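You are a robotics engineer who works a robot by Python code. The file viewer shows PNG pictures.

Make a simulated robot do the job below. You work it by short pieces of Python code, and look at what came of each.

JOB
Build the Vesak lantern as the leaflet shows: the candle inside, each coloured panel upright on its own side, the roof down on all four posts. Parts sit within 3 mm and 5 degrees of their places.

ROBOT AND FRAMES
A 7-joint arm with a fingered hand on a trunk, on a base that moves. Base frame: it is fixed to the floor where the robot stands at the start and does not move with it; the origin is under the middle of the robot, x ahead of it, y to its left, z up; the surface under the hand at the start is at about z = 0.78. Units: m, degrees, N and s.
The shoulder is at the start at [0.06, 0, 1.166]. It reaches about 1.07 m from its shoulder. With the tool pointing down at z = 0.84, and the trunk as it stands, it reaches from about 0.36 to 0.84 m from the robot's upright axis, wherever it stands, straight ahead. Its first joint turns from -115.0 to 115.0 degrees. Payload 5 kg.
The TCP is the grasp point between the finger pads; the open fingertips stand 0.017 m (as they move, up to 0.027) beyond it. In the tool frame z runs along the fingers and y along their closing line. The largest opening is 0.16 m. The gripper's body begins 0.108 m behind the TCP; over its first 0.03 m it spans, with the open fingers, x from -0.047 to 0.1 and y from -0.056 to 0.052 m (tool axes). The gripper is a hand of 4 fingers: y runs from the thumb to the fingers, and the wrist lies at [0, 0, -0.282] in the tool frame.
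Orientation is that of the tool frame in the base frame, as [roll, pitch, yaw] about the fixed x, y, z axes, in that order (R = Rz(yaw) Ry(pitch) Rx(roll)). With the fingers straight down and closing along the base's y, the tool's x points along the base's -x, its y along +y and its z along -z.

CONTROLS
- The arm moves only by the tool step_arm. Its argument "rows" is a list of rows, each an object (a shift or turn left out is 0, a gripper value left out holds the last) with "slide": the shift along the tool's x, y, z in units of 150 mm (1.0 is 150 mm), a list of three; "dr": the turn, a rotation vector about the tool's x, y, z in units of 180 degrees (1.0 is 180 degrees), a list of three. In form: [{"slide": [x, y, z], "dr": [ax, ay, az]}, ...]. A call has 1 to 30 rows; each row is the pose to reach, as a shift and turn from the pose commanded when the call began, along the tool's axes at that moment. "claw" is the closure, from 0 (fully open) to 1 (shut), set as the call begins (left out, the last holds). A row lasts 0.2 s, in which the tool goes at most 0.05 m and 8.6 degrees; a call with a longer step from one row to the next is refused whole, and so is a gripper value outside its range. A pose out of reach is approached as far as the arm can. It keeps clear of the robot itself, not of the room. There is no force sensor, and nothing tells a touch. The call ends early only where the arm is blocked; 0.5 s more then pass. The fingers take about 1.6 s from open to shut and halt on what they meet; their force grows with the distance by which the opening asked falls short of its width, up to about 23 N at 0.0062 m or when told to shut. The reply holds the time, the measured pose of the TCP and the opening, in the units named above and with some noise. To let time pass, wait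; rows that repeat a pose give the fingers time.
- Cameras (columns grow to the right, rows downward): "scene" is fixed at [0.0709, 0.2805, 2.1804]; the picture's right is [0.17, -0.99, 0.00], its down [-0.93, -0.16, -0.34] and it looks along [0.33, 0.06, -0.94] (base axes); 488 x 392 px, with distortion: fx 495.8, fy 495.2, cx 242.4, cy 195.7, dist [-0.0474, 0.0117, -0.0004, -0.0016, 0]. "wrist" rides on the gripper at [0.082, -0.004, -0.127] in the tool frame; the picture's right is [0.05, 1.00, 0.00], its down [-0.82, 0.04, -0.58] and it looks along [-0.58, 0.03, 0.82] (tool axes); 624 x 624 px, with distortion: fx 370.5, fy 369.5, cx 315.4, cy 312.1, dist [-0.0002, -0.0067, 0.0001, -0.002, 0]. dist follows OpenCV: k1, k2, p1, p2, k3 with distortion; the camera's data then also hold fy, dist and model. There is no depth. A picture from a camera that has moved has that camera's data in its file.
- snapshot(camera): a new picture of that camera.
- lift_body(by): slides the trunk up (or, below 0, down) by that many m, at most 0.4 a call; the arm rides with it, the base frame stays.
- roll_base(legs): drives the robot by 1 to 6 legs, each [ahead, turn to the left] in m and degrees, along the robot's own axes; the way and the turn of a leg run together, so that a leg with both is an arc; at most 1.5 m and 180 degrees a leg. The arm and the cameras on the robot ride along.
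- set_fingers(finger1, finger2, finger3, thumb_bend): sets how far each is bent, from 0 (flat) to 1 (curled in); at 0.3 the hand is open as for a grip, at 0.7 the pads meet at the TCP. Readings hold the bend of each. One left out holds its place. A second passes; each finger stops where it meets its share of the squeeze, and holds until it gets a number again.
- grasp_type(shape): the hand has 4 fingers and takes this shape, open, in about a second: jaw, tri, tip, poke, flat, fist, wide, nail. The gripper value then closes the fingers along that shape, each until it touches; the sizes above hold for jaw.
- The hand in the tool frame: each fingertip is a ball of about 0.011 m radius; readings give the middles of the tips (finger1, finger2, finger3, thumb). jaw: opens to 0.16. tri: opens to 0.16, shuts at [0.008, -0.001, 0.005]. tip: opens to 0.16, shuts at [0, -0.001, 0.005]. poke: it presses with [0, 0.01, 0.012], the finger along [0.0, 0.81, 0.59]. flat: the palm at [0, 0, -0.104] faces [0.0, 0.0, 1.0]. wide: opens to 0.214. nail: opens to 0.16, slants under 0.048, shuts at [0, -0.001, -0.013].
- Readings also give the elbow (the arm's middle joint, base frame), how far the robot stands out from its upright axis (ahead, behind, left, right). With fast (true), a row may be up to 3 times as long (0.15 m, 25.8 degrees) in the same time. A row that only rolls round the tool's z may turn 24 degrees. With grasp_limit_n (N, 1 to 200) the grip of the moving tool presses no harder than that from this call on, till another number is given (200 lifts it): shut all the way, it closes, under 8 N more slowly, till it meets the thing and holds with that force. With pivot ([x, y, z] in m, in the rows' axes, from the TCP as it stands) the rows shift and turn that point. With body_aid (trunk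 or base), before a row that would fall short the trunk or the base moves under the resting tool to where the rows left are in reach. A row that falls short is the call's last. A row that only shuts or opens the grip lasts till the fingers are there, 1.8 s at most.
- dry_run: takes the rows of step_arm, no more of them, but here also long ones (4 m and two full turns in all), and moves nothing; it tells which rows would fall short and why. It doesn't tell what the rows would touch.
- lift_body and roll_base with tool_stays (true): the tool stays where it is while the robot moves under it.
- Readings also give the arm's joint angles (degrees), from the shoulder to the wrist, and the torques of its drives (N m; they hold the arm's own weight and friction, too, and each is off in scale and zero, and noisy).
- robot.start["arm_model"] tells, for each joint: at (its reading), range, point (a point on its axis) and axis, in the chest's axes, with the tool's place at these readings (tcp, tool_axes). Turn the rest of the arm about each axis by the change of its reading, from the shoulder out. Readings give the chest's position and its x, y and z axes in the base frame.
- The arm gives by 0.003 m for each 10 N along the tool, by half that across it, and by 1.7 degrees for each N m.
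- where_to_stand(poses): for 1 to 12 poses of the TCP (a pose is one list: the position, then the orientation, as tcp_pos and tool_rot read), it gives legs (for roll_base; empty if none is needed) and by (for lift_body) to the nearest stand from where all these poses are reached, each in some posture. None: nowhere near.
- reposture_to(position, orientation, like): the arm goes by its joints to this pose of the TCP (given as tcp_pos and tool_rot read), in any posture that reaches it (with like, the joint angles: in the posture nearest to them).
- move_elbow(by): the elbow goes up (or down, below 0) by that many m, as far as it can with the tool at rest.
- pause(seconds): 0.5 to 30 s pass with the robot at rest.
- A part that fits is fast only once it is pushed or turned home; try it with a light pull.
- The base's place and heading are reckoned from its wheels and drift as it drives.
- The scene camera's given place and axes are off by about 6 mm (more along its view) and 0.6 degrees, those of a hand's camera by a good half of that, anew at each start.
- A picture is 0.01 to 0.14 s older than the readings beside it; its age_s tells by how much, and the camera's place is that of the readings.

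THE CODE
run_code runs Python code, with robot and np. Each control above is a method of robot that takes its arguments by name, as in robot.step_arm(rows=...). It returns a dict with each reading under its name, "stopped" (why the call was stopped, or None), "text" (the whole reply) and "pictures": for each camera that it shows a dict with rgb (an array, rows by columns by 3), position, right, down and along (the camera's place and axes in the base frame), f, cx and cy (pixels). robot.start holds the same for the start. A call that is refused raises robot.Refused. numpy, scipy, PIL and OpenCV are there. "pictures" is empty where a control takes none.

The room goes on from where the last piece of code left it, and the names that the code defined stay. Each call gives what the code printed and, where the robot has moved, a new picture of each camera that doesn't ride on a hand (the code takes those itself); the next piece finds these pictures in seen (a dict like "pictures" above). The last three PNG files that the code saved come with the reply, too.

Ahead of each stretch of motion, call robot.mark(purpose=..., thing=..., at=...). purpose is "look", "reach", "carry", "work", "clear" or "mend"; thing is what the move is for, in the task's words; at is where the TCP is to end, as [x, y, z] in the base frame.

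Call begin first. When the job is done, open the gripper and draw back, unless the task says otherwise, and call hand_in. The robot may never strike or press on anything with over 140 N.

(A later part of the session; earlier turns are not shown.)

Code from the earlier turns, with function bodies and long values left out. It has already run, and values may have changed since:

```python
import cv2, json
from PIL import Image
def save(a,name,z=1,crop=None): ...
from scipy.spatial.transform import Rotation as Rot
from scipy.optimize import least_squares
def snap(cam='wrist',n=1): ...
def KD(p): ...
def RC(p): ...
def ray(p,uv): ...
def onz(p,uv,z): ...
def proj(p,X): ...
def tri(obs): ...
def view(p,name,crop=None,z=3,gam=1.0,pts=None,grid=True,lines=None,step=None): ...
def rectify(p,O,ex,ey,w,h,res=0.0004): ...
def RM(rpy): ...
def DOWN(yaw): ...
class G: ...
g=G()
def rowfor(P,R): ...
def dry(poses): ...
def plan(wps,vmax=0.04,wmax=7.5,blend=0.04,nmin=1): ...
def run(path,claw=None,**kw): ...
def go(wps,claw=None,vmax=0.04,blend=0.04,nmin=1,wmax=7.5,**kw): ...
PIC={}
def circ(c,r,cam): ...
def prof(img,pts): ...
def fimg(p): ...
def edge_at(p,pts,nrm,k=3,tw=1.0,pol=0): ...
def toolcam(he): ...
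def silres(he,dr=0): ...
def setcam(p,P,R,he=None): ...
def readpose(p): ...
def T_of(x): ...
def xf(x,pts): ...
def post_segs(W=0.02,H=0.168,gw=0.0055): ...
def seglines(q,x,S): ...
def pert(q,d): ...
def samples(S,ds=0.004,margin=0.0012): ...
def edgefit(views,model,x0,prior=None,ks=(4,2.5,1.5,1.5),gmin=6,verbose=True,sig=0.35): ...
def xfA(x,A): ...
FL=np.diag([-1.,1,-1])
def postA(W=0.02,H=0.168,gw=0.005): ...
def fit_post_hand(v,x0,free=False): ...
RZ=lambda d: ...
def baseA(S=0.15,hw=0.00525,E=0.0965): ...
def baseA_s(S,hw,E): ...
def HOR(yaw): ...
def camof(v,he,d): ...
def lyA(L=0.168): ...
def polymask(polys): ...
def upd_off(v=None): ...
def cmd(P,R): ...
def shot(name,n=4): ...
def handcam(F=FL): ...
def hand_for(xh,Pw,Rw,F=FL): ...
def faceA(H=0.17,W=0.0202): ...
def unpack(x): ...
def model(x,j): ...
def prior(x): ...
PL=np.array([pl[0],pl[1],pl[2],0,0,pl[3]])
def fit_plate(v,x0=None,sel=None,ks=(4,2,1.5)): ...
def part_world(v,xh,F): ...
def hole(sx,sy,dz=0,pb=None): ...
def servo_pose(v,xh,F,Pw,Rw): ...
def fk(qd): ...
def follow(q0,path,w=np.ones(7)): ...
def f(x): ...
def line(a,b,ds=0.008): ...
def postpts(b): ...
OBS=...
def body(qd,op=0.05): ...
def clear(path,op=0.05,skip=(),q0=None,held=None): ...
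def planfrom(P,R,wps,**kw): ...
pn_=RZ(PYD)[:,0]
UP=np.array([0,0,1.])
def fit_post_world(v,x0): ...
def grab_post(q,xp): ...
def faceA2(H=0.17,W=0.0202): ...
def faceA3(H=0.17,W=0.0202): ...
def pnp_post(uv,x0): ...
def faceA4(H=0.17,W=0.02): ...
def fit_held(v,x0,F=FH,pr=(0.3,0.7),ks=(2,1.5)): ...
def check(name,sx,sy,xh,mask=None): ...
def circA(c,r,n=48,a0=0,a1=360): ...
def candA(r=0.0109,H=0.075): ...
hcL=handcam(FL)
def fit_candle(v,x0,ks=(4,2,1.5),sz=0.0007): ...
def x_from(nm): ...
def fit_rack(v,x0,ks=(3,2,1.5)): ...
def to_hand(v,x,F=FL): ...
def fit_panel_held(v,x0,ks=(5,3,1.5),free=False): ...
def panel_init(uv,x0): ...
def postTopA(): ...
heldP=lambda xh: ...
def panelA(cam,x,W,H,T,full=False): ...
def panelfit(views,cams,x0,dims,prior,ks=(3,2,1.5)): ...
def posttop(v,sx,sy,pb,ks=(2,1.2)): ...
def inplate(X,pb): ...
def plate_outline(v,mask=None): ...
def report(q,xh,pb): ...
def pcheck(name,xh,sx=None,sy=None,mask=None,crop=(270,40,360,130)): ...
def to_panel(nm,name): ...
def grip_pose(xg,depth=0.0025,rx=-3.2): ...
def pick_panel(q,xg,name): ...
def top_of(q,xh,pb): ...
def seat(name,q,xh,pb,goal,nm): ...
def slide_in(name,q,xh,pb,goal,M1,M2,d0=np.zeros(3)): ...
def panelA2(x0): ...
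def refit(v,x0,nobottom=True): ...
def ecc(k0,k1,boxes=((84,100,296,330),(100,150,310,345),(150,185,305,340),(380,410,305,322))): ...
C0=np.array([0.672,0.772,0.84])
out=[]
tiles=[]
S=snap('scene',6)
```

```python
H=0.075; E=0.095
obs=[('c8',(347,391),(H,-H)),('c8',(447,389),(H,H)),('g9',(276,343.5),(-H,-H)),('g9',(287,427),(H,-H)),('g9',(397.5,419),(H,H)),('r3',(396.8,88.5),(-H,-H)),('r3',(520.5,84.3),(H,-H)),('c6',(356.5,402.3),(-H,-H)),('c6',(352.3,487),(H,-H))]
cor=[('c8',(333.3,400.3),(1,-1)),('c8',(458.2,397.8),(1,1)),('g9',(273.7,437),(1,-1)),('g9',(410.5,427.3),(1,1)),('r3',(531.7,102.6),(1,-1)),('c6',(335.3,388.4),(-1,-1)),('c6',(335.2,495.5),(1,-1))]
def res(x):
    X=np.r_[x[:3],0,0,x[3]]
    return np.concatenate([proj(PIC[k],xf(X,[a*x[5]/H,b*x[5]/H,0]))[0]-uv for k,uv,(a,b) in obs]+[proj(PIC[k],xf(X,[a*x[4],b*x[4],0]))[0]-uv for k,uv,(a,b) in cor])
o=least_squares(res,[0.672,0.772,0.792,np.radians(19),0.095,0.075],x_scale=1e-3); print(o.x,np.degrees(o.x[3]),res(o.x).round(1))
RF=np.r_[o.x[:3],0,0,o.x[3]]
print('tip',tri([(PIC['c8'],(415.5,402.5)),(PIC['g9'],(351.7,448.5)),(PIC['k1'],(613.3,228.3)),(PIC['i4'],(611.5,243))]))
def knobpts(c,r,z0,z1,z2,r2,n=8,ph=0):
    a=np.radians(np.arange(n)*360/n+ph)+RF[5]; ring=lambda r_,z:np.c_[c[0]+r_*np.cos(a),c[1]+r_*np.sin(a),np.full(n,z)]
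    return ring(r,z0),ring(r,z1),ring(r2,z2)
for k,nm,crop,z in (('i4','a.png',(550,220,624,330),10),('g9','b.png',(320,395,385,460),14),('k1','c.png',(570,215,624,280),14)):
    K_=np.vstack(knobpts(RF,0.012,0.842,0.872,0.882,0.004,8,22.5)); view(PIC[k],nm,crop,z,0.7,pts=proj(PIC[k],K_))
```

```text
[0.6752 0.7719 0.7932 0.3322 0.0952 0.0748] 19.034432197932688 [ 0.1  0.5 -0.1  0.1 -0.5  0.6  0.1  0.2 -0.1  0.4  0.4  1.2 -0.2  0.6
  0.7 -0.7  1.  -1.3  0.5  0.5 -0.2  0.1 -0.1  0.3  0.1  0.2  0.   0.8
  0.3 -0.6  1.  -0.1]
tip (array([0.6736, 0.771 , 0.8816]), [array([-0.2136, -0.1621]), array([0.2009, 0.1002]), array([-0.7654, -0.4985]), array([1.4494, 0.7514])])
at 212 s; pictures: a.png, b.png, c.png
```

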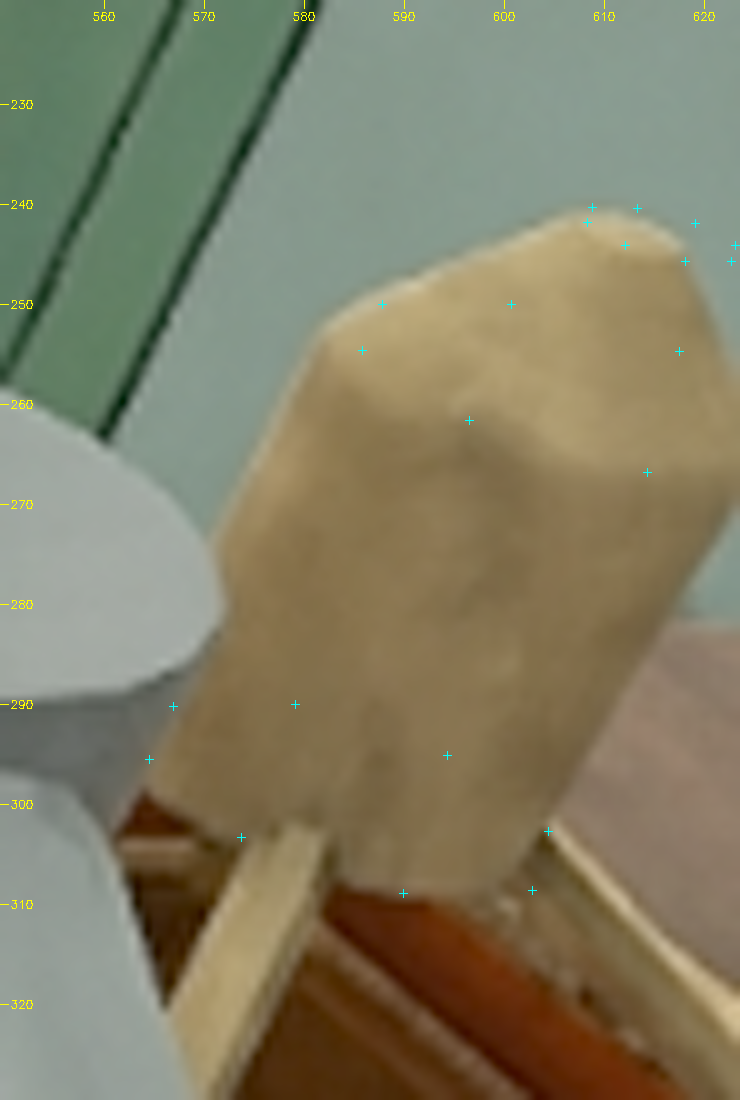

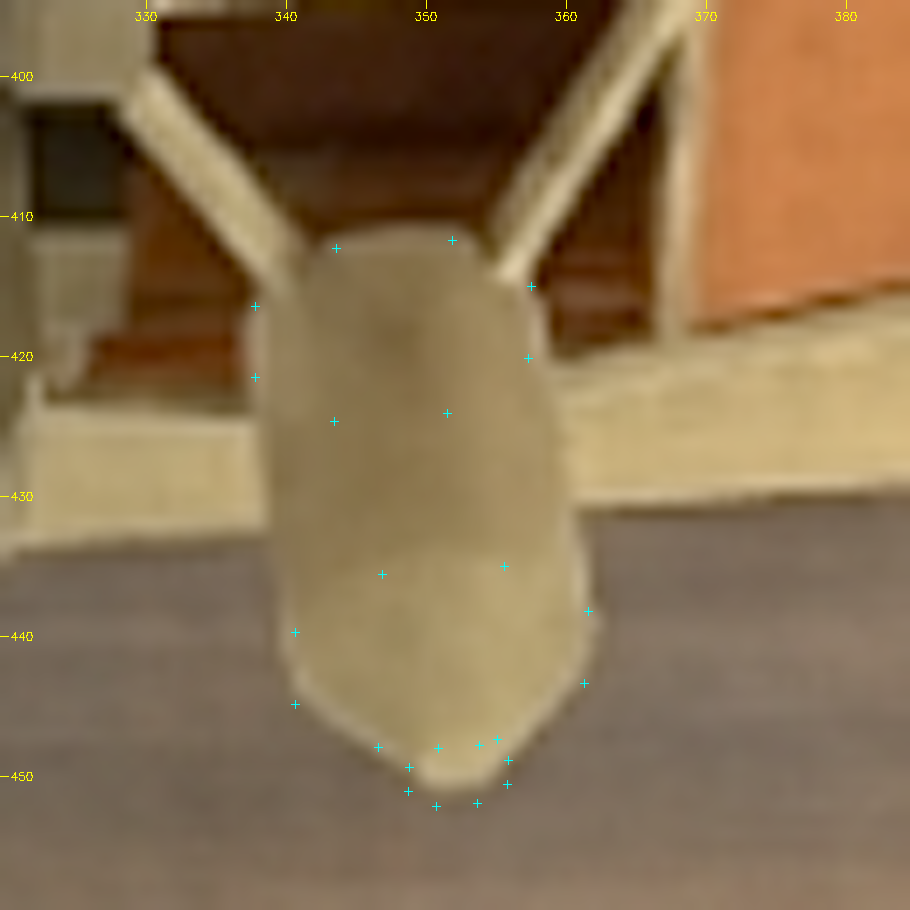

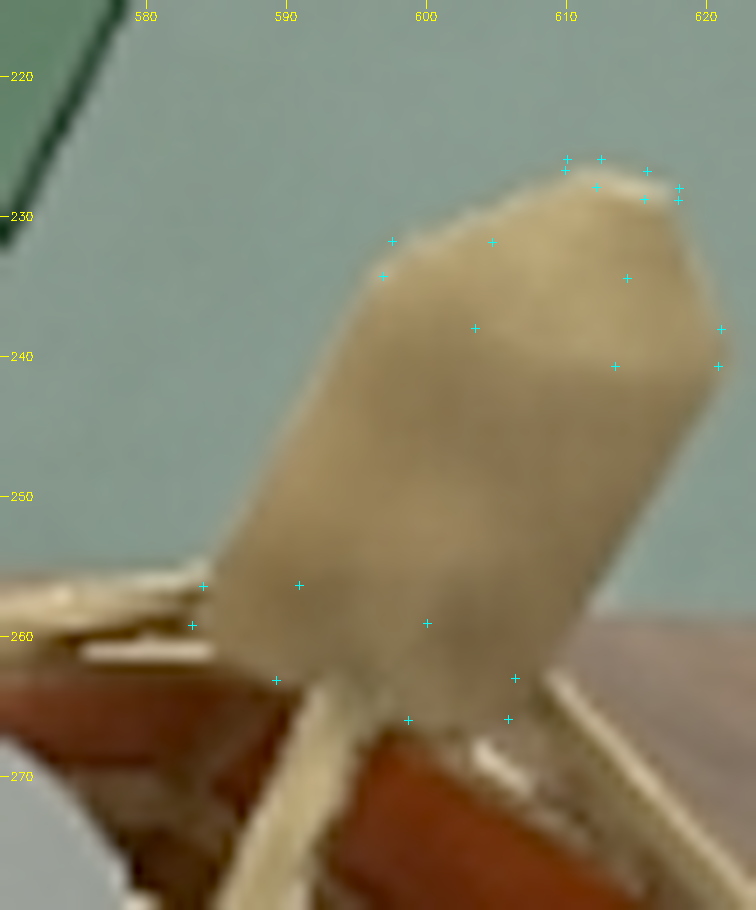

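```python
for P,R,e,er,r in g.log:
    if r['shape']!='jaw': print(r['time_s'],r['shape'],P,r['gripper_width'],r['bend'],np.round(np.array(r['fingertips'])*1000,1).tolist())
print(g.last['text'])
```

```text
36.5 tip [0.511  0.1555 0.952 ] 0.0443 [0.03, 0.59, 0.03, 0.59] [[29.4, 122.0, -11.8], [0.4, 32.9, 6.0], [-29.5, 122.5, -11.7], [0.5, -35.8, 3.2]]
37.5 tip [0.5135 0.1557 0.952 ] 0.0307 [0.03, 0.65, 0.05, 0.62] [[29.4, 122.0, -11.8], [-0.6, 22.6, 5.8], [-30.3, 118.5, -9.6], [-0.3, -24.9, 2.9]]
39.0 tip [0.5135 0.1557 0.952 ] 0.0146 [0.13, 0.69, 0.13, 0.66] [[30.2, 110.9, -3.7], [0.1, 12.9, 5.4], [-30.1, 111.1, -4.0], [0.0, -18.8, 2.9]]
40.8 tip [0.5135 0.1557 1.052 ] 0.0135 [0.27, 0.69, 0.27, 0.66] [[29.5, 94.5, 5.0], [0.3, 13.7, 4.6], [-29.5, 94.9, 3.7], [0.0, -18.8, 2.9]]
43.7 tip [0.4514 0.5234 1.0392] 0.0002 [0.02, 0.71, 0.01, 0.7] [[29.6, 124.4, -15.2], [0.5, 8.0, 6.2], [-30.3, 124.1, -13.5], [0.4, -12.2, 4.1]]
113.9 tip [0.5405 0.2971 0.8428] 0.0561 [0.02, 0.6, 0.05, 0.53] [[30.0, 125.6, -15.6], [0.1, 29.7, 5.7], [-30.3, 119.2, -10.6], [0.3, -47.1, 4.2]]
115.2 tip [0.5391 0.2968 0.8433] 0.0343 [0.06, 0.61, 0.05, 0.61] [[30.3, 119.3, -8.9], [0.3, 28.0, 6.5], [-30.3, 119.2, -10.6], [0.5, -29.8, 4.4]]
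116.7 tip [0.5391 0.2968 0.8433] 0.0179 [0.11, 0.66, 0.1, 0.65] [[29.7, 113.7, -5.5], [0.1, 18.9, 6.2], [-30.3, 114.0, -4.7], [0.3, -21.2, 3.9]]
117.6 tip [0.5391 0.2968 0.8433] 0.0179 [0.18, 0.66, 0.15, 0.65] [[30.1, 104.8, -0.4], [0.1, 18.9, 6.2], [-29.5, 107.0, -1.1], [0.3, -21.2, 3.9]]
118.1 tip [0.5391 0.2968 0.8463] 0.0179 [0.21, 0.66, 0.15, 0.65] [[29.9, 101.9, 1.5], [0.1, 18.9, 6.2], [-29.5, 107.0, -1.1], [0.3, -21.2, 3.9]]
124.7 tip [0.4613 0.5825 0.8905] 0.0179 [0.21, 0.66, 0.15, 0.65] [[30.4, 101.0, 1.1], [0.1, 18.9, 6.2], [-29.5, 107.0, -1.1], [0.3, -21.2, 3.9]]
126.8 tip [0.4604 0.5827 0.8601] 0.0187 [0.21, 0.66, 0.15, 0.65] [[30.4, 101.0, 1.1], [0.1, 18.9, 6.2], [-29.5, 107.0, -1.1], [0.3, -21.2, 3.9]]
127.7 tip [0.4604 0.5827 0.8621] 0.0394 [0.14, 0.6, 0.09, 0.61] [[29.9, 110.6, -4.4], [0.1, 30.1, 6.3], [-30.3, 115.2, -6.6], [-0.5, -31.8, 4.0]]
129.7 tip [0.4603 0.5831 1.04  ] 0.0476 [0.05, 0.58, 0.02, 0.58] [[29.7, 119.0, -10.2], [-0.3, 34.2, 5.5], [-30.8, 124.4, -15.6], [0.0, -37.7, 3.6]]
time_s: 212.3
tcp_pos: [0.3861, 0.5687, 0.9672]
tool_rot: [174.9, 0.0, 103.0]
gripper_width: 0.0183
shape: jaw
bend: [0.65, 0.65, 0.65, 0.66]
fingertips: [[0.0299, 0.0201, 0.0074], [-0.0004, 0.0204, 0.0062], [-0.0295, 0.0209, 0.0065], [0.0001, -0.0232, 0.0045]]
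joint angles: [-29.9, 19.1, 53.7, 131.3, -42.3, 42.7, 47.0]
joint torques: [1.38, -18.64, 3.0, -10.93, 0.13, -0.12, 0.1]
elbow: [0.2325, 0.3171, 1.5247]
joints allow a turn about the tool's z of: [140.0, -230.0]
trunk travel left (down, up): [-0.775, 0.215]
robot x, y, heading: [0.0313, 0.33, -35.4]
stands out: [0.302, 0.302, 0.476, 0.345]
chest position: [0.0324, 0.3325, 1.1698]
chest axes: [[0.8136, -0.5814, 0.0], [0.5814, 0.8136, -0.0002], [0.0001, 0.0001, 1.0]]
at 212 s; pictures: none, as the robot has not moved
```

```python
RF=np.array([0.6745,0.7715,0.792,0,0,np.radians(19.03)])
print('table back edge',onz(PIC['g9'],[(290,473),(405,473)],0.78), 'dist',[(RZ(19).T@(p-RF[:3])).round(3) for p in onz(PIC['g9'],[(290,473),(405,473)],0.78)])
def roof_grip(x,zk=0.0655,rx=2.7):
    """TCP pose that puts the ball centres level at zk over the frame top"""
    t,R=T_of(x); Rhand=R@RZ(-90)@Rot.from_euler('x',rx,degrees=True).as_matrix()
    c=t+R@[0,0,zk]
    return c-Rhand@np.array([0,-0.001,-0.005]),Rhand@FL
Pg,Rg=roof_grip(RF); print(Pg,Rot.from_matrix(Rg).as_euler('xyz',degrees=True))
g.off=np.array([-0.002,0.001,-0.002]); g.offR=Rot.from_rotvec(np.radians([0.05,0.2,0.0])).as_matrix()
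H_=cmd(Pg+UP*0.06,Rg)
wps=[(g.P*[1,1,0]+UP*1.055,g.R),(H_[0]*[1,1,0]+UP*1.045-pn_*0.02,H_[1]),H_]
path=plan(wps,vmax=0.045,blend=0.04,wmax=8); qe=clear(path,op=0.02); print(dry(path)); print(dry(wps+[cmd(Pg,Rg)]))
print([p[0].round(3).tolist() for p in path])
clear([H_,cmd(Pg,Rg)],op=0.16,q0=qe)
Pp,Rp=roof_grip(np.r_[PL[:2],0.984,0,0,PL[5]]); print(Pp); print(dry(wps+[cmd(Pg,Rg),(Pg*[1,1,0]+UP*1.10,Rg),(Pp+UP*0.04,Rp),(Pp,Rp)]))
```

```text
table back edge [[0.9015 0.7633 0.78  ]
 [0.8646 0.949  0.78  ]] dist [array([ 0.212, -0.082, -0.012]), array([ 0.238,  0.106, -0.012])]
[0.6752 0.7717 0.8625] [177.3    0.   109.03]
15 rows; {'FL': (0.036, 'fing', 7), 'roof': (0.024, 'fing', 14), 'NL': (0.025, 'fing', 0), 'NR': (0.024, 'fing', 0), 'greenL': (0.034, 'fing', 0), 'redL': (0.056, 'fing', 6), 'yellowL': (0.03, 'fing', 0), 'blueL': (0.002, 'fing', 0), 'axis': (0.346, 1)}
  end q [-60.  69.  39.  46. -64.  86.   9.] elbow [0.408 0.474 1.279] limit margin [ 52.  27.  84.  16. 100.  71. 128.]
every row is in reach
fingertips at the last pose, as now bent (base frame): [[0.686, 0.807, 0.918], [0.695, 0.779, 0.919], [0.706, 0.751, 0.918], [0.655, 0.765, 0.919]]
every row is in reach
fingertips at the last pose, as now bent (base frame): [[0.685, 0.807, 0.858], [0.695, 0.779, 0.859], [0.706, 0.751, 0.858], [0.654, 0.765, 0.859]]
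[[0.387, 0.565, 0.976], [0.387, 0.565, 1.008], [0.394, 0.57, 1.042], [0.417, 0.587, 1.054], [0.451, 0.612, 1.053], [0.485, 0.638, 1.051], [0.519, 0.663, 1.05], [0.553, 0.688, 1.049], [0.587, 0.713, 1.048], [0.62, 0.738, 1.046], [0.649, 0.759, 1.038], [0.664, 0.767, 1.008], [0.671, 0.769, 0.966], [0.676, 0.77, 0.935], [0.677, 0.771, 0.925]]
2 rows; {'table': (0.055, 'fing', 1), 'axis': (0.667, 1)}
  end q [-60.  73.  39.  46. -64.  81.  12.] elbow [0.415 0.477 1.249] limit margin [ 52.  82. 108.  44. 100.  78. 160.]
[0.4593 0.5845 1.0545]
every row is in reach
fingertips at the last pose, as now bent (base frame): [[0.471, 0.62, 1.049], [0.478, 0.591, 1.049], [0.486, 0.562, 1.048], [0.436, 0.581, 1.05]]
at 212 s; pictures: scene
```

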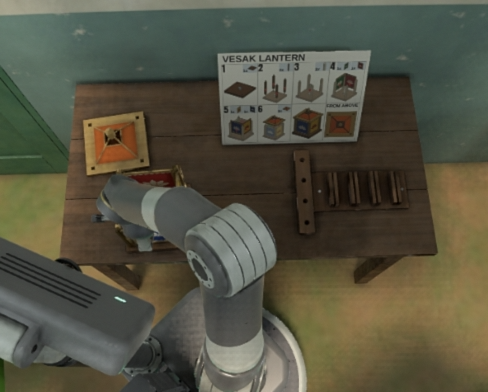

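```python
robot.mark(purpose='reach',thing='roof',at=Pg.round(3).tolist())
r=run(path); print(r['joint angles'])
r=robot.grasp_type(shape='tip'); g.last=r; print(r['stopped'],r['bend'])
q=shot('o1',3)
def sq(c,h,step):
    cs=[(-h,-h),(h,-h),(h,h),(-h,h)]; out=[]
    for i in range(4):
        a=np.array(cs[i]);b=np.array(cs[(i+1)%4]); L=np.linalg.norm(b-a); d=(b-a)/L; n=max(int(L/step),2)
        for s in (np.arange(n)+0.5)/n:
            s=0.5+(s-0.5)*(0.72 if h<0.01 else 0.98); p=np.array(c)+a+(b-a)*s; out.append([p[0],p[1],0,d[0],d[1],0])
    return np.array(out)
RH=np.vstack([sq((sx*0.075,sy*0.075),0.0053,0.002) for sx in(-1,1) for sy in(-1,1)]); RO=sq((0,0),0.095,0.005); RA=np.vstack([RH,RO])
view(q,'a.png',None,2,0.7,pts=proj(q,xfA(RF,RA)[:,:3]))
```

```text
t 215.9 cmd [0.6772 0.7707 0.9245] err mm [ 0.1  2.3 -0.2] deg [ 0.08  0.11 -0.13] w 0.0184 stopped None
[-60.5, 68.6, 38.1, 45.5, -63.2, 85.8, 8.9]
None [0.05, 0.3, 0.04, 0.31]
o1 at [0.6774 0.773  0.9252] off mm [0.2 2.2 0.6] deg [ 0.06  0.04 -0.18]
at 217 s; pictures: scene, a.png
```

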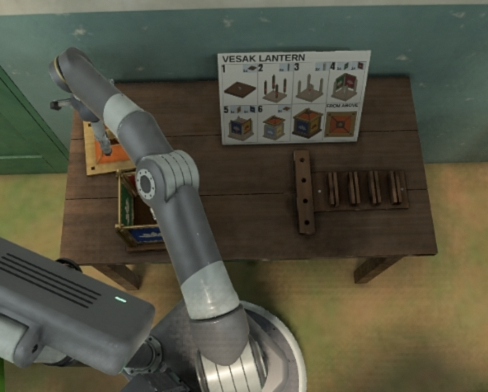

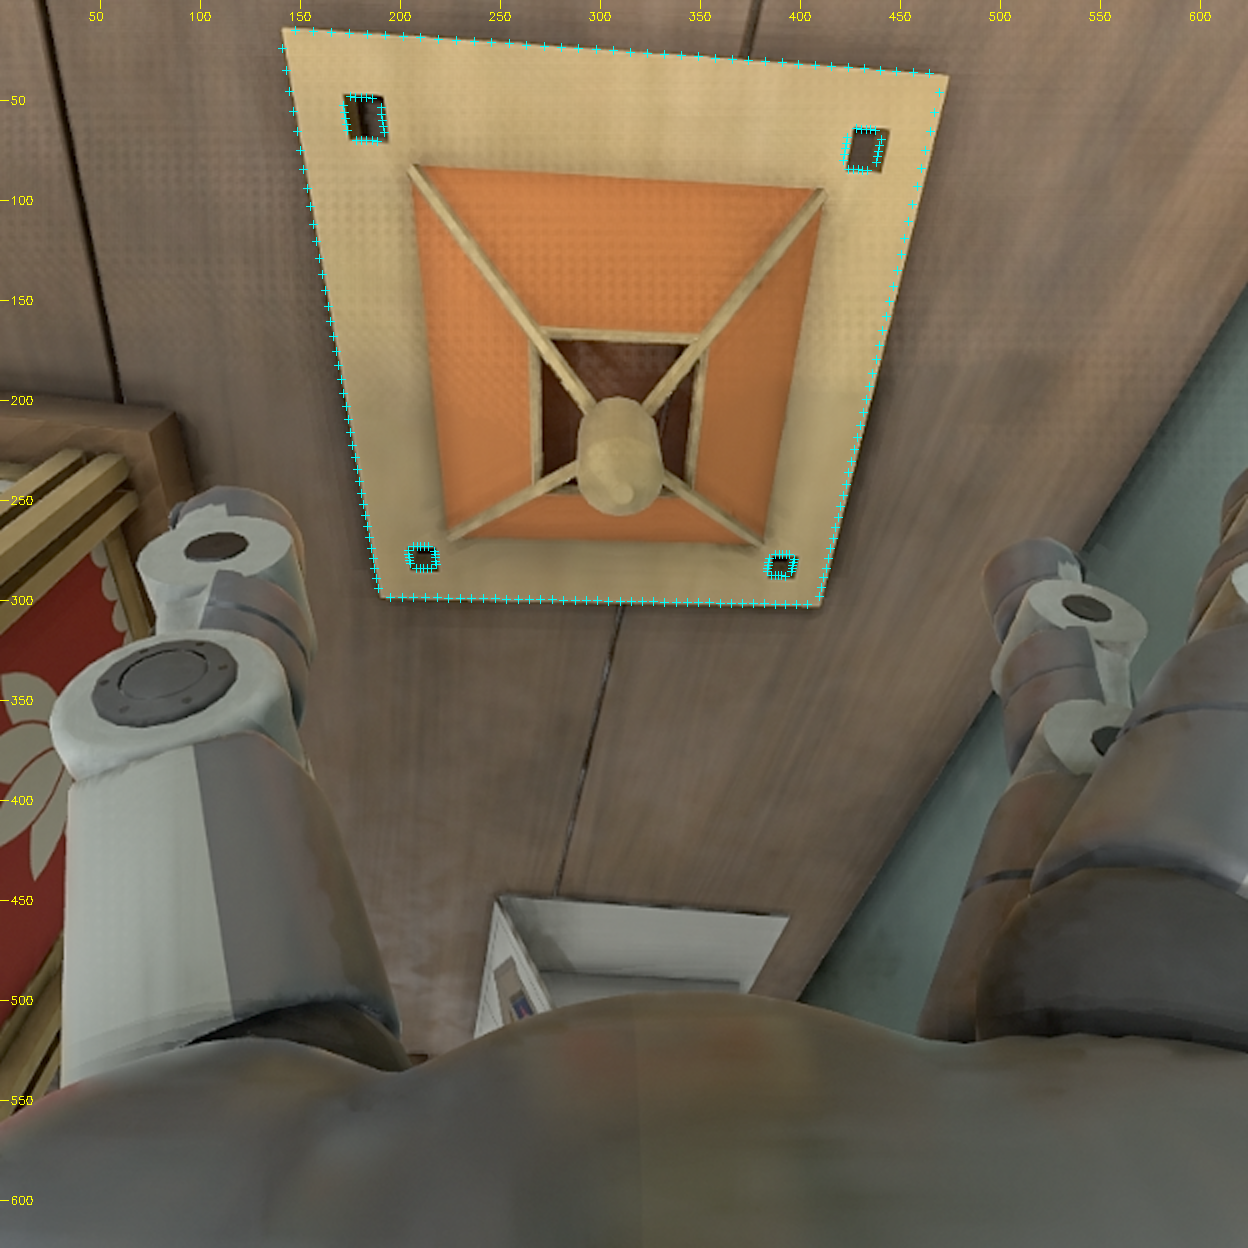

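```python
def roofA(hh=0.0055,E=0.095):
    return np.vstack([sq((sx*0.075,sy*0.075),hh,0.002) for sx in(-1,1) for sy in(-1,1)]+[sq((0,0),E,0.005)])
base=roofA(0.0055,0.095); nh=len(base)-len(RO)
def roofA2(hh,E):
    A=base.copy(); c=np.sign(A[:nh,:2])*0.075; A[:nh,:2]=c+(A[:nh,:2]-c)*hh/0.0055; A[nh:,:2]*=E/0.095; return A
x=edgefit([q],lambda x,i:(q,xfA(x[:6],roofA2(x[6],x[7]))),np.r_[RF,0.0055,0.095],ks=(4,2.5,1.5,1.5))
print(x[:3],np.degrees(x[3:6]),x[6:]*1000,g.sd*1000)
RA=roofA2(x[6],x[7]); RF1=x[:6].copy()
x2=edgefit([q],lambda x,i:(q,xfA([x[0],x[1],x[2],0,0,x[3]],RA)),RF1[[0,1,2,5]],ks=(1.5,1.5)); print(x2[:3],np.degrees(x2[3]))
t,R=T_of(RF1)
a=np.radians(np.arange(0,360,15)); ring=lambda r_,z:np.c_[r_*np.cos(a),r_*np.sin(a),np.full(len(a),z)]
KN=np.vstack([ring(0.012,0.050),ring(0.012,0.080),ring(0.003,0.090)])
view(q,'a.png',(260,160,360,270),10,0.7,pts=proj(q,xf(RF1,KN)))
view(q,'b.png',(130,5,230,100),10,0.7,pts=proj(q,xfA(RF1,RA)[:,:3]))
view(q,'c.png',(390,25,490,110),10,0.7,pts=proj(q,xfA(RF1,RA)[:,:3]))
```

```text
n [231] med abs px [0.09]
[0.6754 0.7721 0.7941] [-0.0049  0.1327 18.9024] [ 5.7161 94.8617] [0.0412 0.0361 0.1025 0.8122 1.1748 0.267  0.0277 0.0396]
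n [231] med abs px [0.1]
[0.6754 0.772  0.7941] 18.90953182136915
at 217 s; pictures: a.png, b.png, c.png
```

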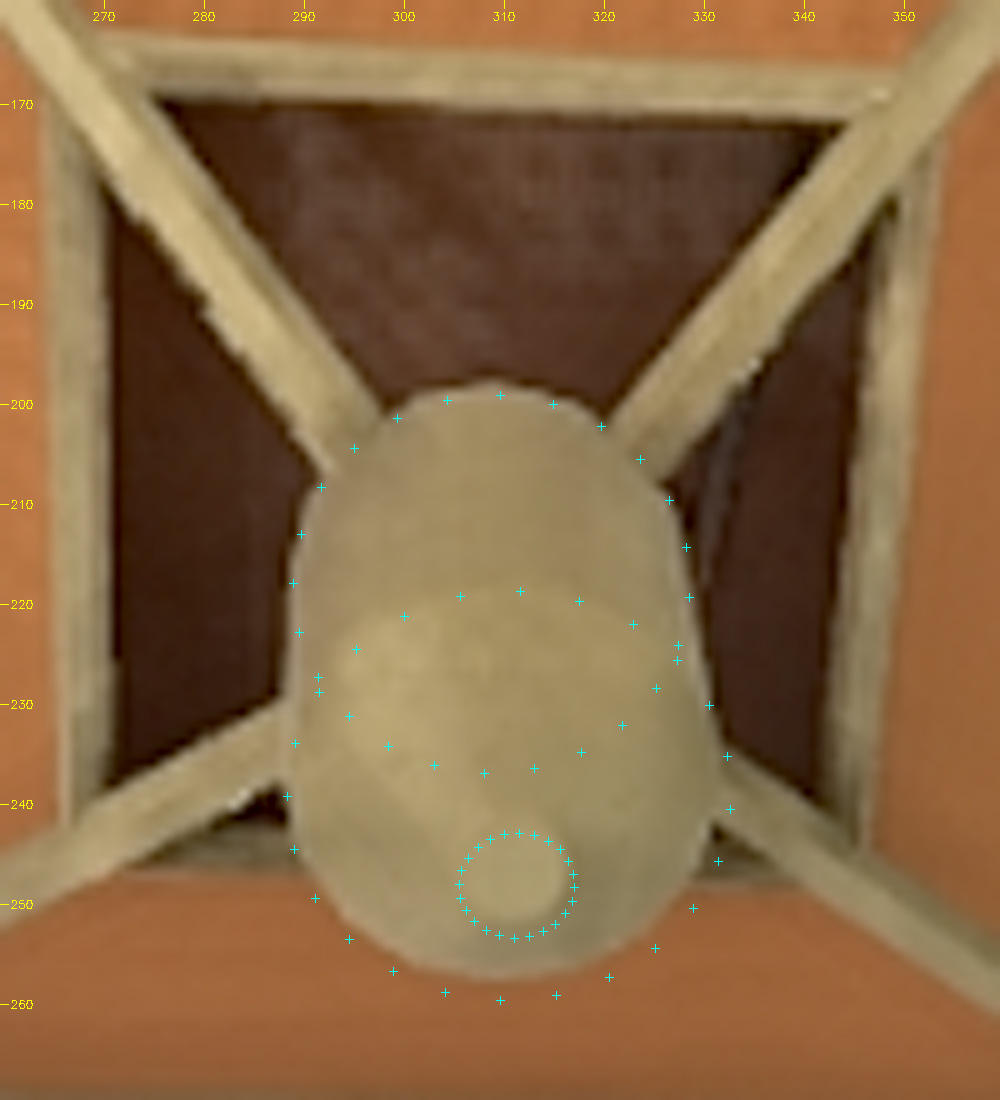

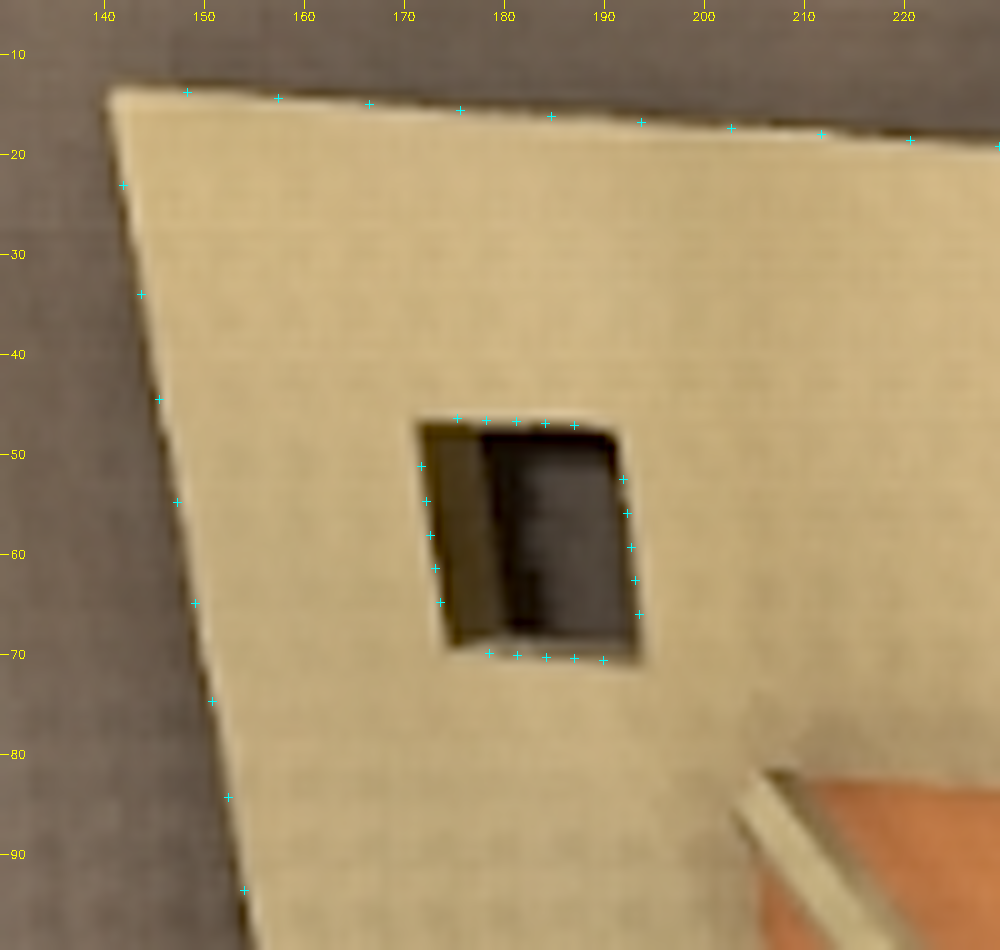

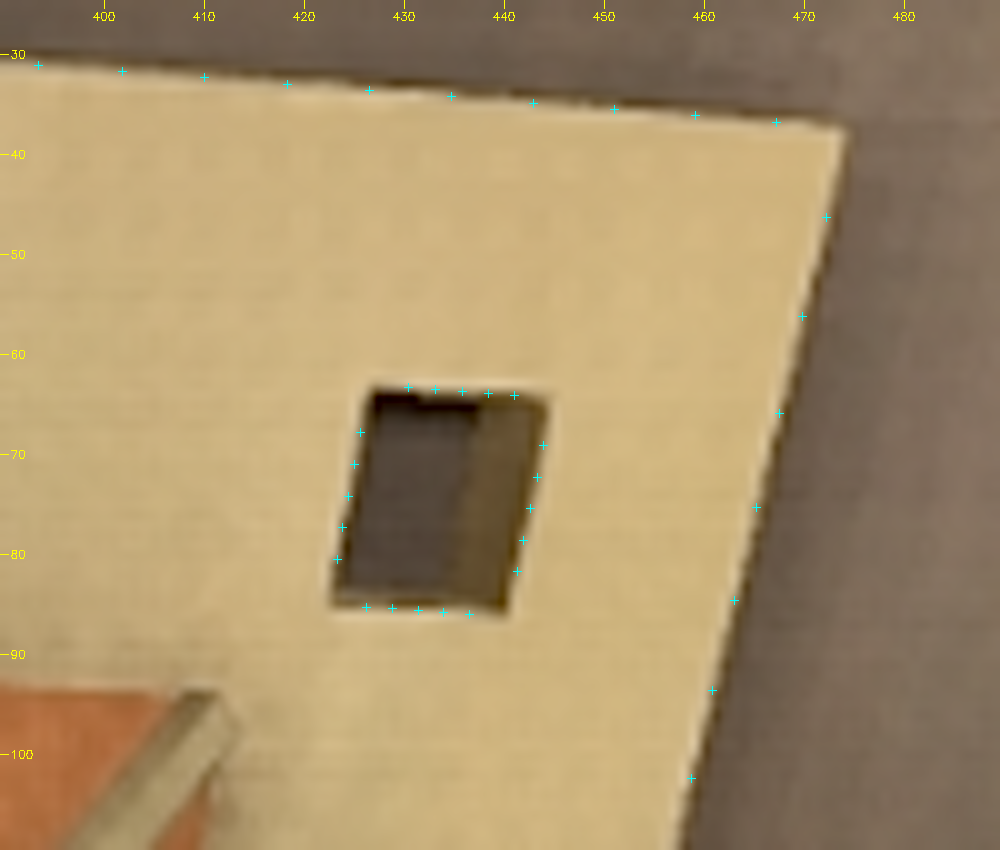

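```python
RF=np.r_[x2[:3],0,0,x2[3]]
Pg,Rg=roof_grip(RF,zk=0.063); g.off=np.array([-0.0005,0.0018,0.0005])
r=go([cmd(Pg,Rg)],vmax=0.013,claw=0.74,grasp_limit_n=8); print(r['bend'],r['fingertips'])
q=shot('o2',2)
def fit_roof(v,x0,ks=(4,2.5,1.5),mask=None,cam=None):
    if mask is not None: v['mask']=mask
    x=edgefit([v],lambda x,i:(cam or v,xfA(x,RA)),x0,ks=ks); v.pop('mask',None); return x
view(q,'a.png',None,2,0.7,pts=proj(q,xfA(RF,RA)[:,:3]))
```

```text
t 218.7 cmd [0.6766 0.7705 0.8616] err mm [-2.3  2.1  0.7] deg [ 0.1  -0.05 -0.19] w 0.0588 stopped None
[0.01, 0.59, 0.02, 0.52] [[0.03, 0.1253, -0.0158], [0.0002, 0.0332, 0.0063], [-0.0301, 0.1237, -0.0148], [0.0003, -0.0496, 0.0047]]
o2 at [0.6745 0.7721 0.8615] off mm [-2.1  1.6 -0.1] deg [ 0.07 -0.08 -0.26]
at 219 s; pictures: scene, a.png
```

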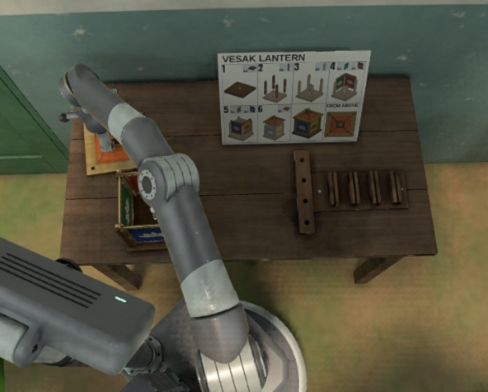

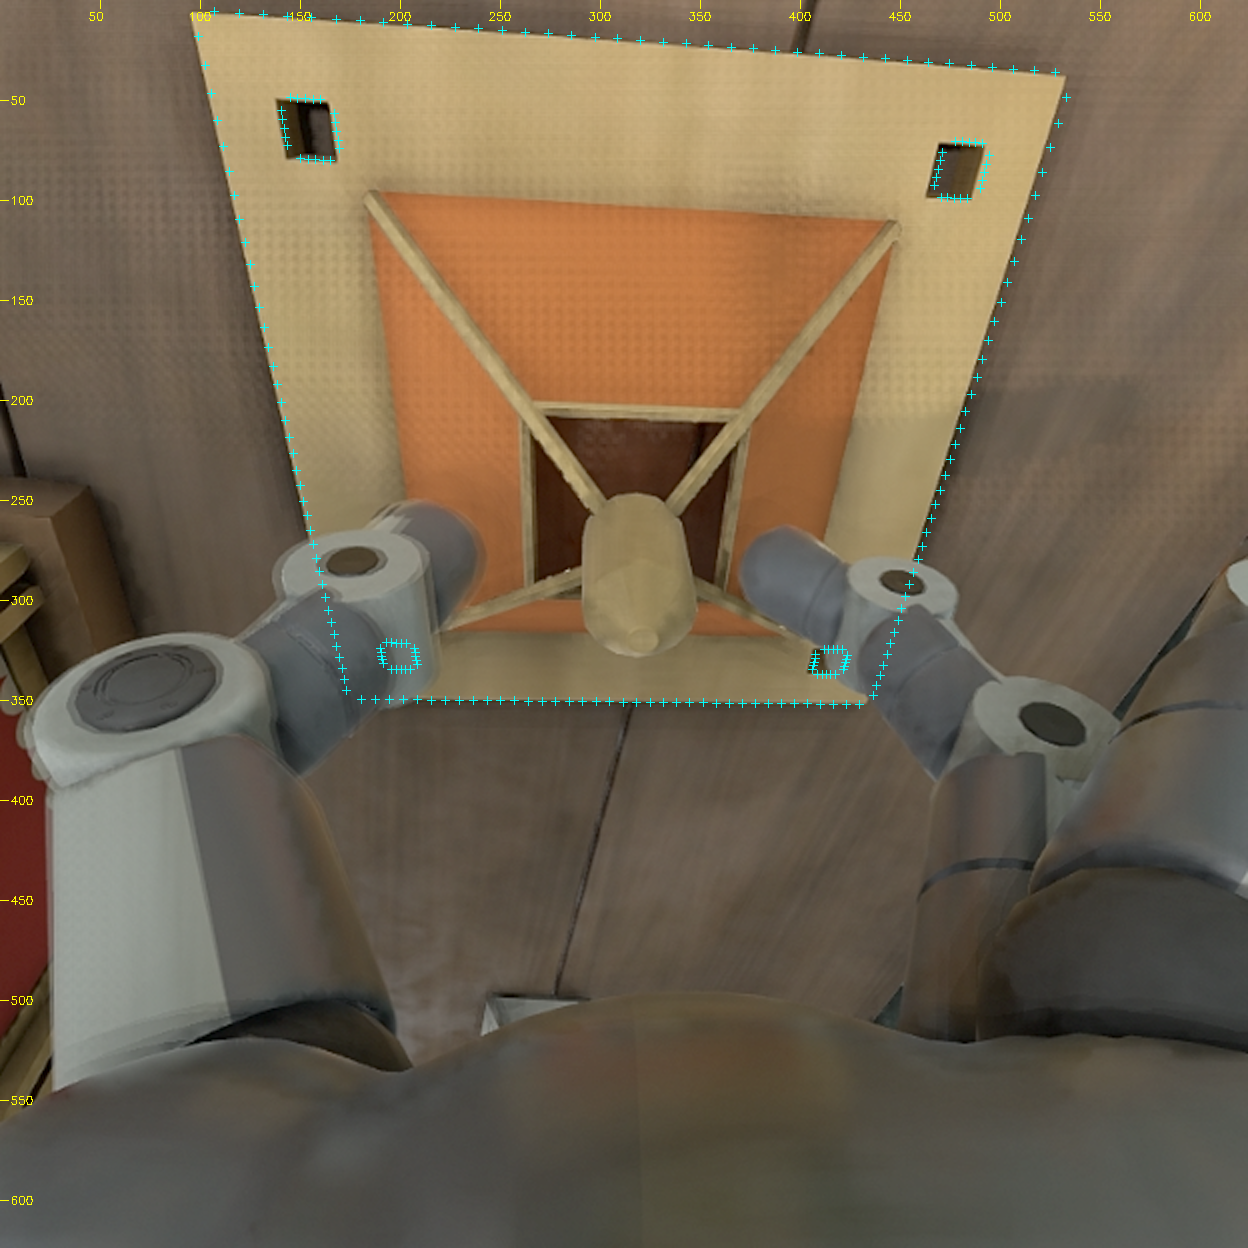

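```python
q=shot('o2b',3)
MR=polymask([[(0,235),(255,240),(290,265),(290,320),(230,360),(0,400)],[(345,255),(624,255),(624,420),(420,420),(415,360),(380,335),(345,305)]])
xw=fit_roof(q,RF,mask=MR); print(xw[:3],np.degrees(xw[3:]),np.degrees(g.sd[3:]))
xh=to_hand(q,xw); print('in hand',xh[:3]*1000,np.degrees(xh[3:]),'grip point',xf(xh,[0,0,0.063])*1000)
xh0=xh.copy()
view(q,'a.png',(220,220,420,380),6,0.7,pts=np.vstack([proj(q,xf(xw,np.vstack([ring(0.012,0.048),ring(0.012,0.078),ring(0.003,0.088)])))]))
```

```text
o2b at [0.6745 0.7721 0.8616] off mm [-2.1  1.6 -0.1] deg [ 0.07 -0.08 -0.26]
n [145] med abs px [0.09]
[0.6744 0.7713 0.7933] [ 0.0011  0.034  18.8806] [0.0473 0.0915 0.0155]
in hand [  0.7132  -3.7188 -68.2139] [-2.847   0.0403 90.0548] grip point [[ 0.7575 -0.5897 -5.2917]]
at 219 s; pictures: a.png
```

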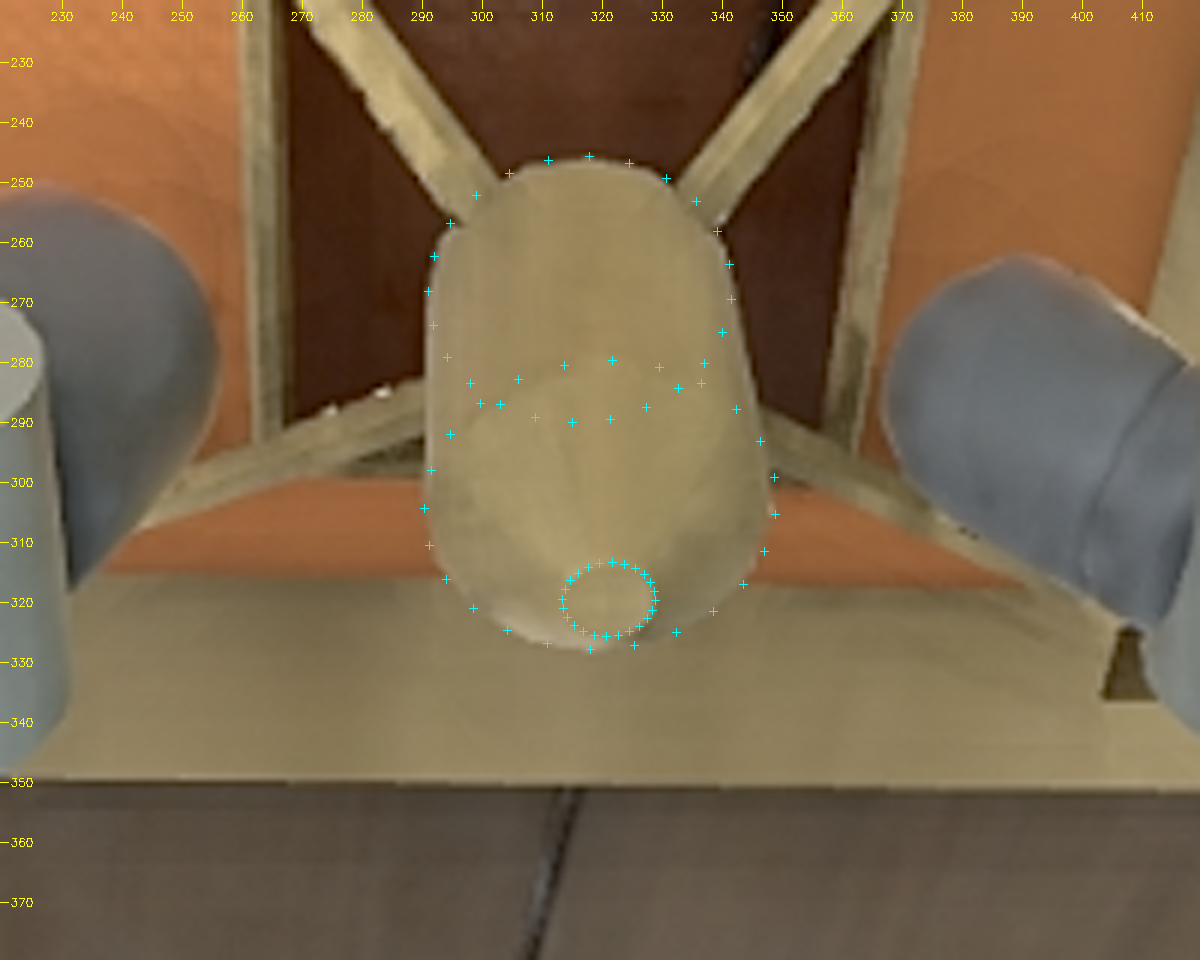

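```python
r=run([(g.P,g.R)]*5,claw=1.0); print(r['bend'],r['fingertips'],r['joint torques'])
q=shot('o3',2)
MR=polymask([[(0,235),(290,240),(300,265),(300,320),(240,365),(0,400)],[(340,255),(624,255),(624,420),(400,420),(395,360),(360,335),(335,305)]])
xh=fit_roof(q,xh0,mask=MR,cam=hcL); print('in hand',xh[:3]*1000,np.degrees(xh[3:]),'grip point',xf(xh,[0,0,0.063])*1000)
view(q,'a.png',None,2,0.7,pts=proj(hcL,xfA(xh,RA)[:,:3]))
```

```text
t 221.7 cmd [0.6766 0.7705 0.8616] err mm [-2.3  2.1  0.2] deg [ 0.1  -0.05 -0.19] w 0.0206 stopped None
[0.18, 0.66, 0.25, 0.64] [[0.0298, 0.1021, 0.0012], [-0.0003, 0.0179, 0.0059], [-0.0304, 0.0972, 0.003], [0.0002, -0.0237, 0.0036]] [1.63, -50.89, 5.08, -12.36, 0.24, -0.27, 0.21]
o3 at [0.6745 0.7721 0.8611] off mm [-2.1  1.6 -0.6] deg [ 0.07 -0.06 -0.26]
n [140] med abs px [0.08]
in hand [  0.8851  -4.5919 -67.6639] [-2.8647  0.0452 90.029 ] grip point [[ 0.9348 -1.4433 -4.7427]]
at 222 s; pictures: scene, a.png
```

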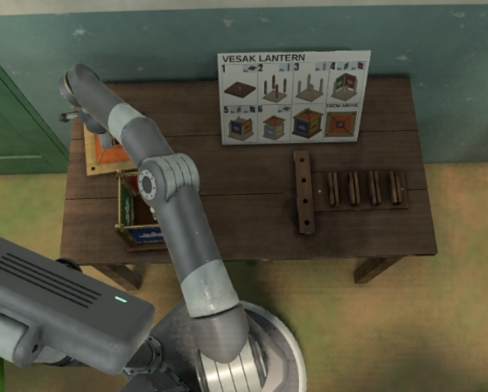

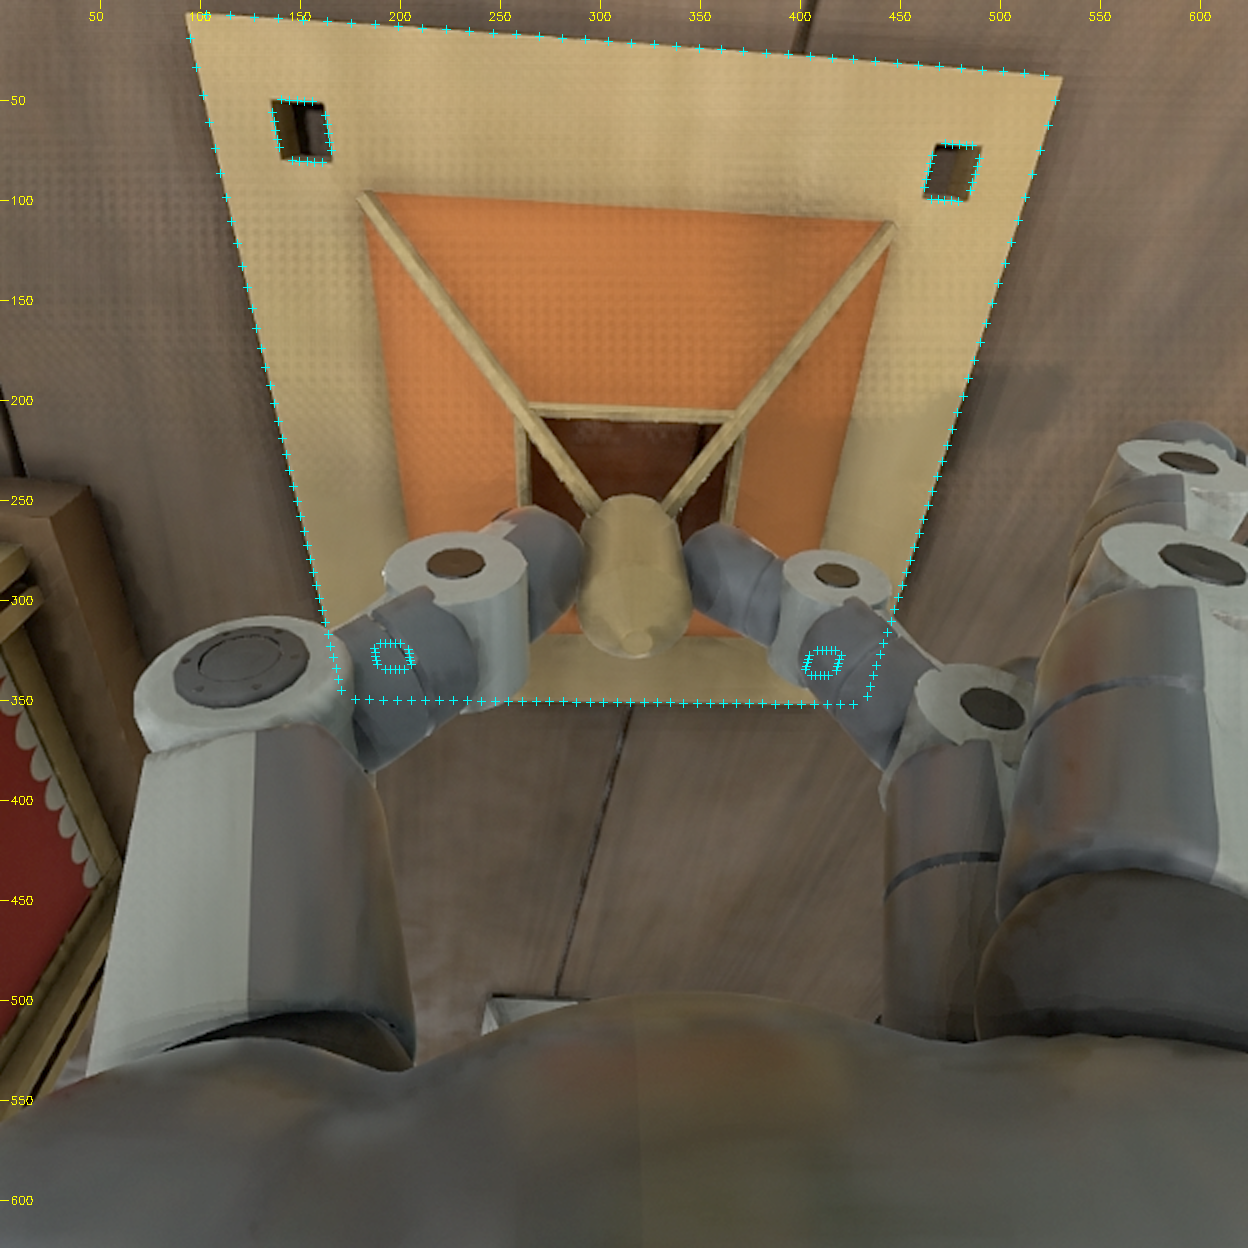

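```python
robot.mark(purpose='carry',thing='roof',at=[0.459,0.584,1.054])
xh3=xh.copy()
r=go([(g.P+UP*0.012,g.R)],vmax=0.006); print(r['bend'],r['fingertips'],r['joint torques'])
q=shot('o4',2)
xh=fit_roof(q,xh3,ks=(8,5,3,1.5),mask=MR,cam=hcL); print('in hand',xh[:3]*1000,np.degrees(xh[3:]),'grip point',xf(xh,[0,0,0.063])*1000)
Pw,Rw=part_world(q,xh,FL); print('world',Pw,Rot.from_matrix(Rw).as_euler('xyz',degrees=True))
view(q,'a.png',None,2,0.7,pts=proj(hcL,xfA(xh,RA)[:,:3]))
```

```text
t 222.9 cmd [0.6766 0.7705 0.8736] err mm [-2.   2.   0.3] deg [ 0.1  -0.05 -0.19] w 0.0206 stopped None
[0.18, 0.66, 0.26, 0.64] [[0.0298, 0.1021, 0.0012], [-0.0003, 0.0179, 0.0059], [-0.0302, 0.0956, 0.0044], [0.0002, -0.0237, 0.0036]] [0.88, -50.31, 4.46, -12.68, 0.06, -0.07, 0.14]
o4 at [0.6745 0.7722 0.8735] off mm [-2.1  1.7 -0.1] deg [ 0.03 -0.03 -0.2 ]
n [140] med abs px [0.08]
in hand [  1.3313  -3.9083 -67.8395] [-2.0809 -0.329  89.9745] grip point [[ 0.9696 -1.6207 -4.882 ]]
world [0.6743 0.7707 0.8056] [-0.3836 -0.6786 18.8572]
at 223 s; pictures: scene, a.png
```

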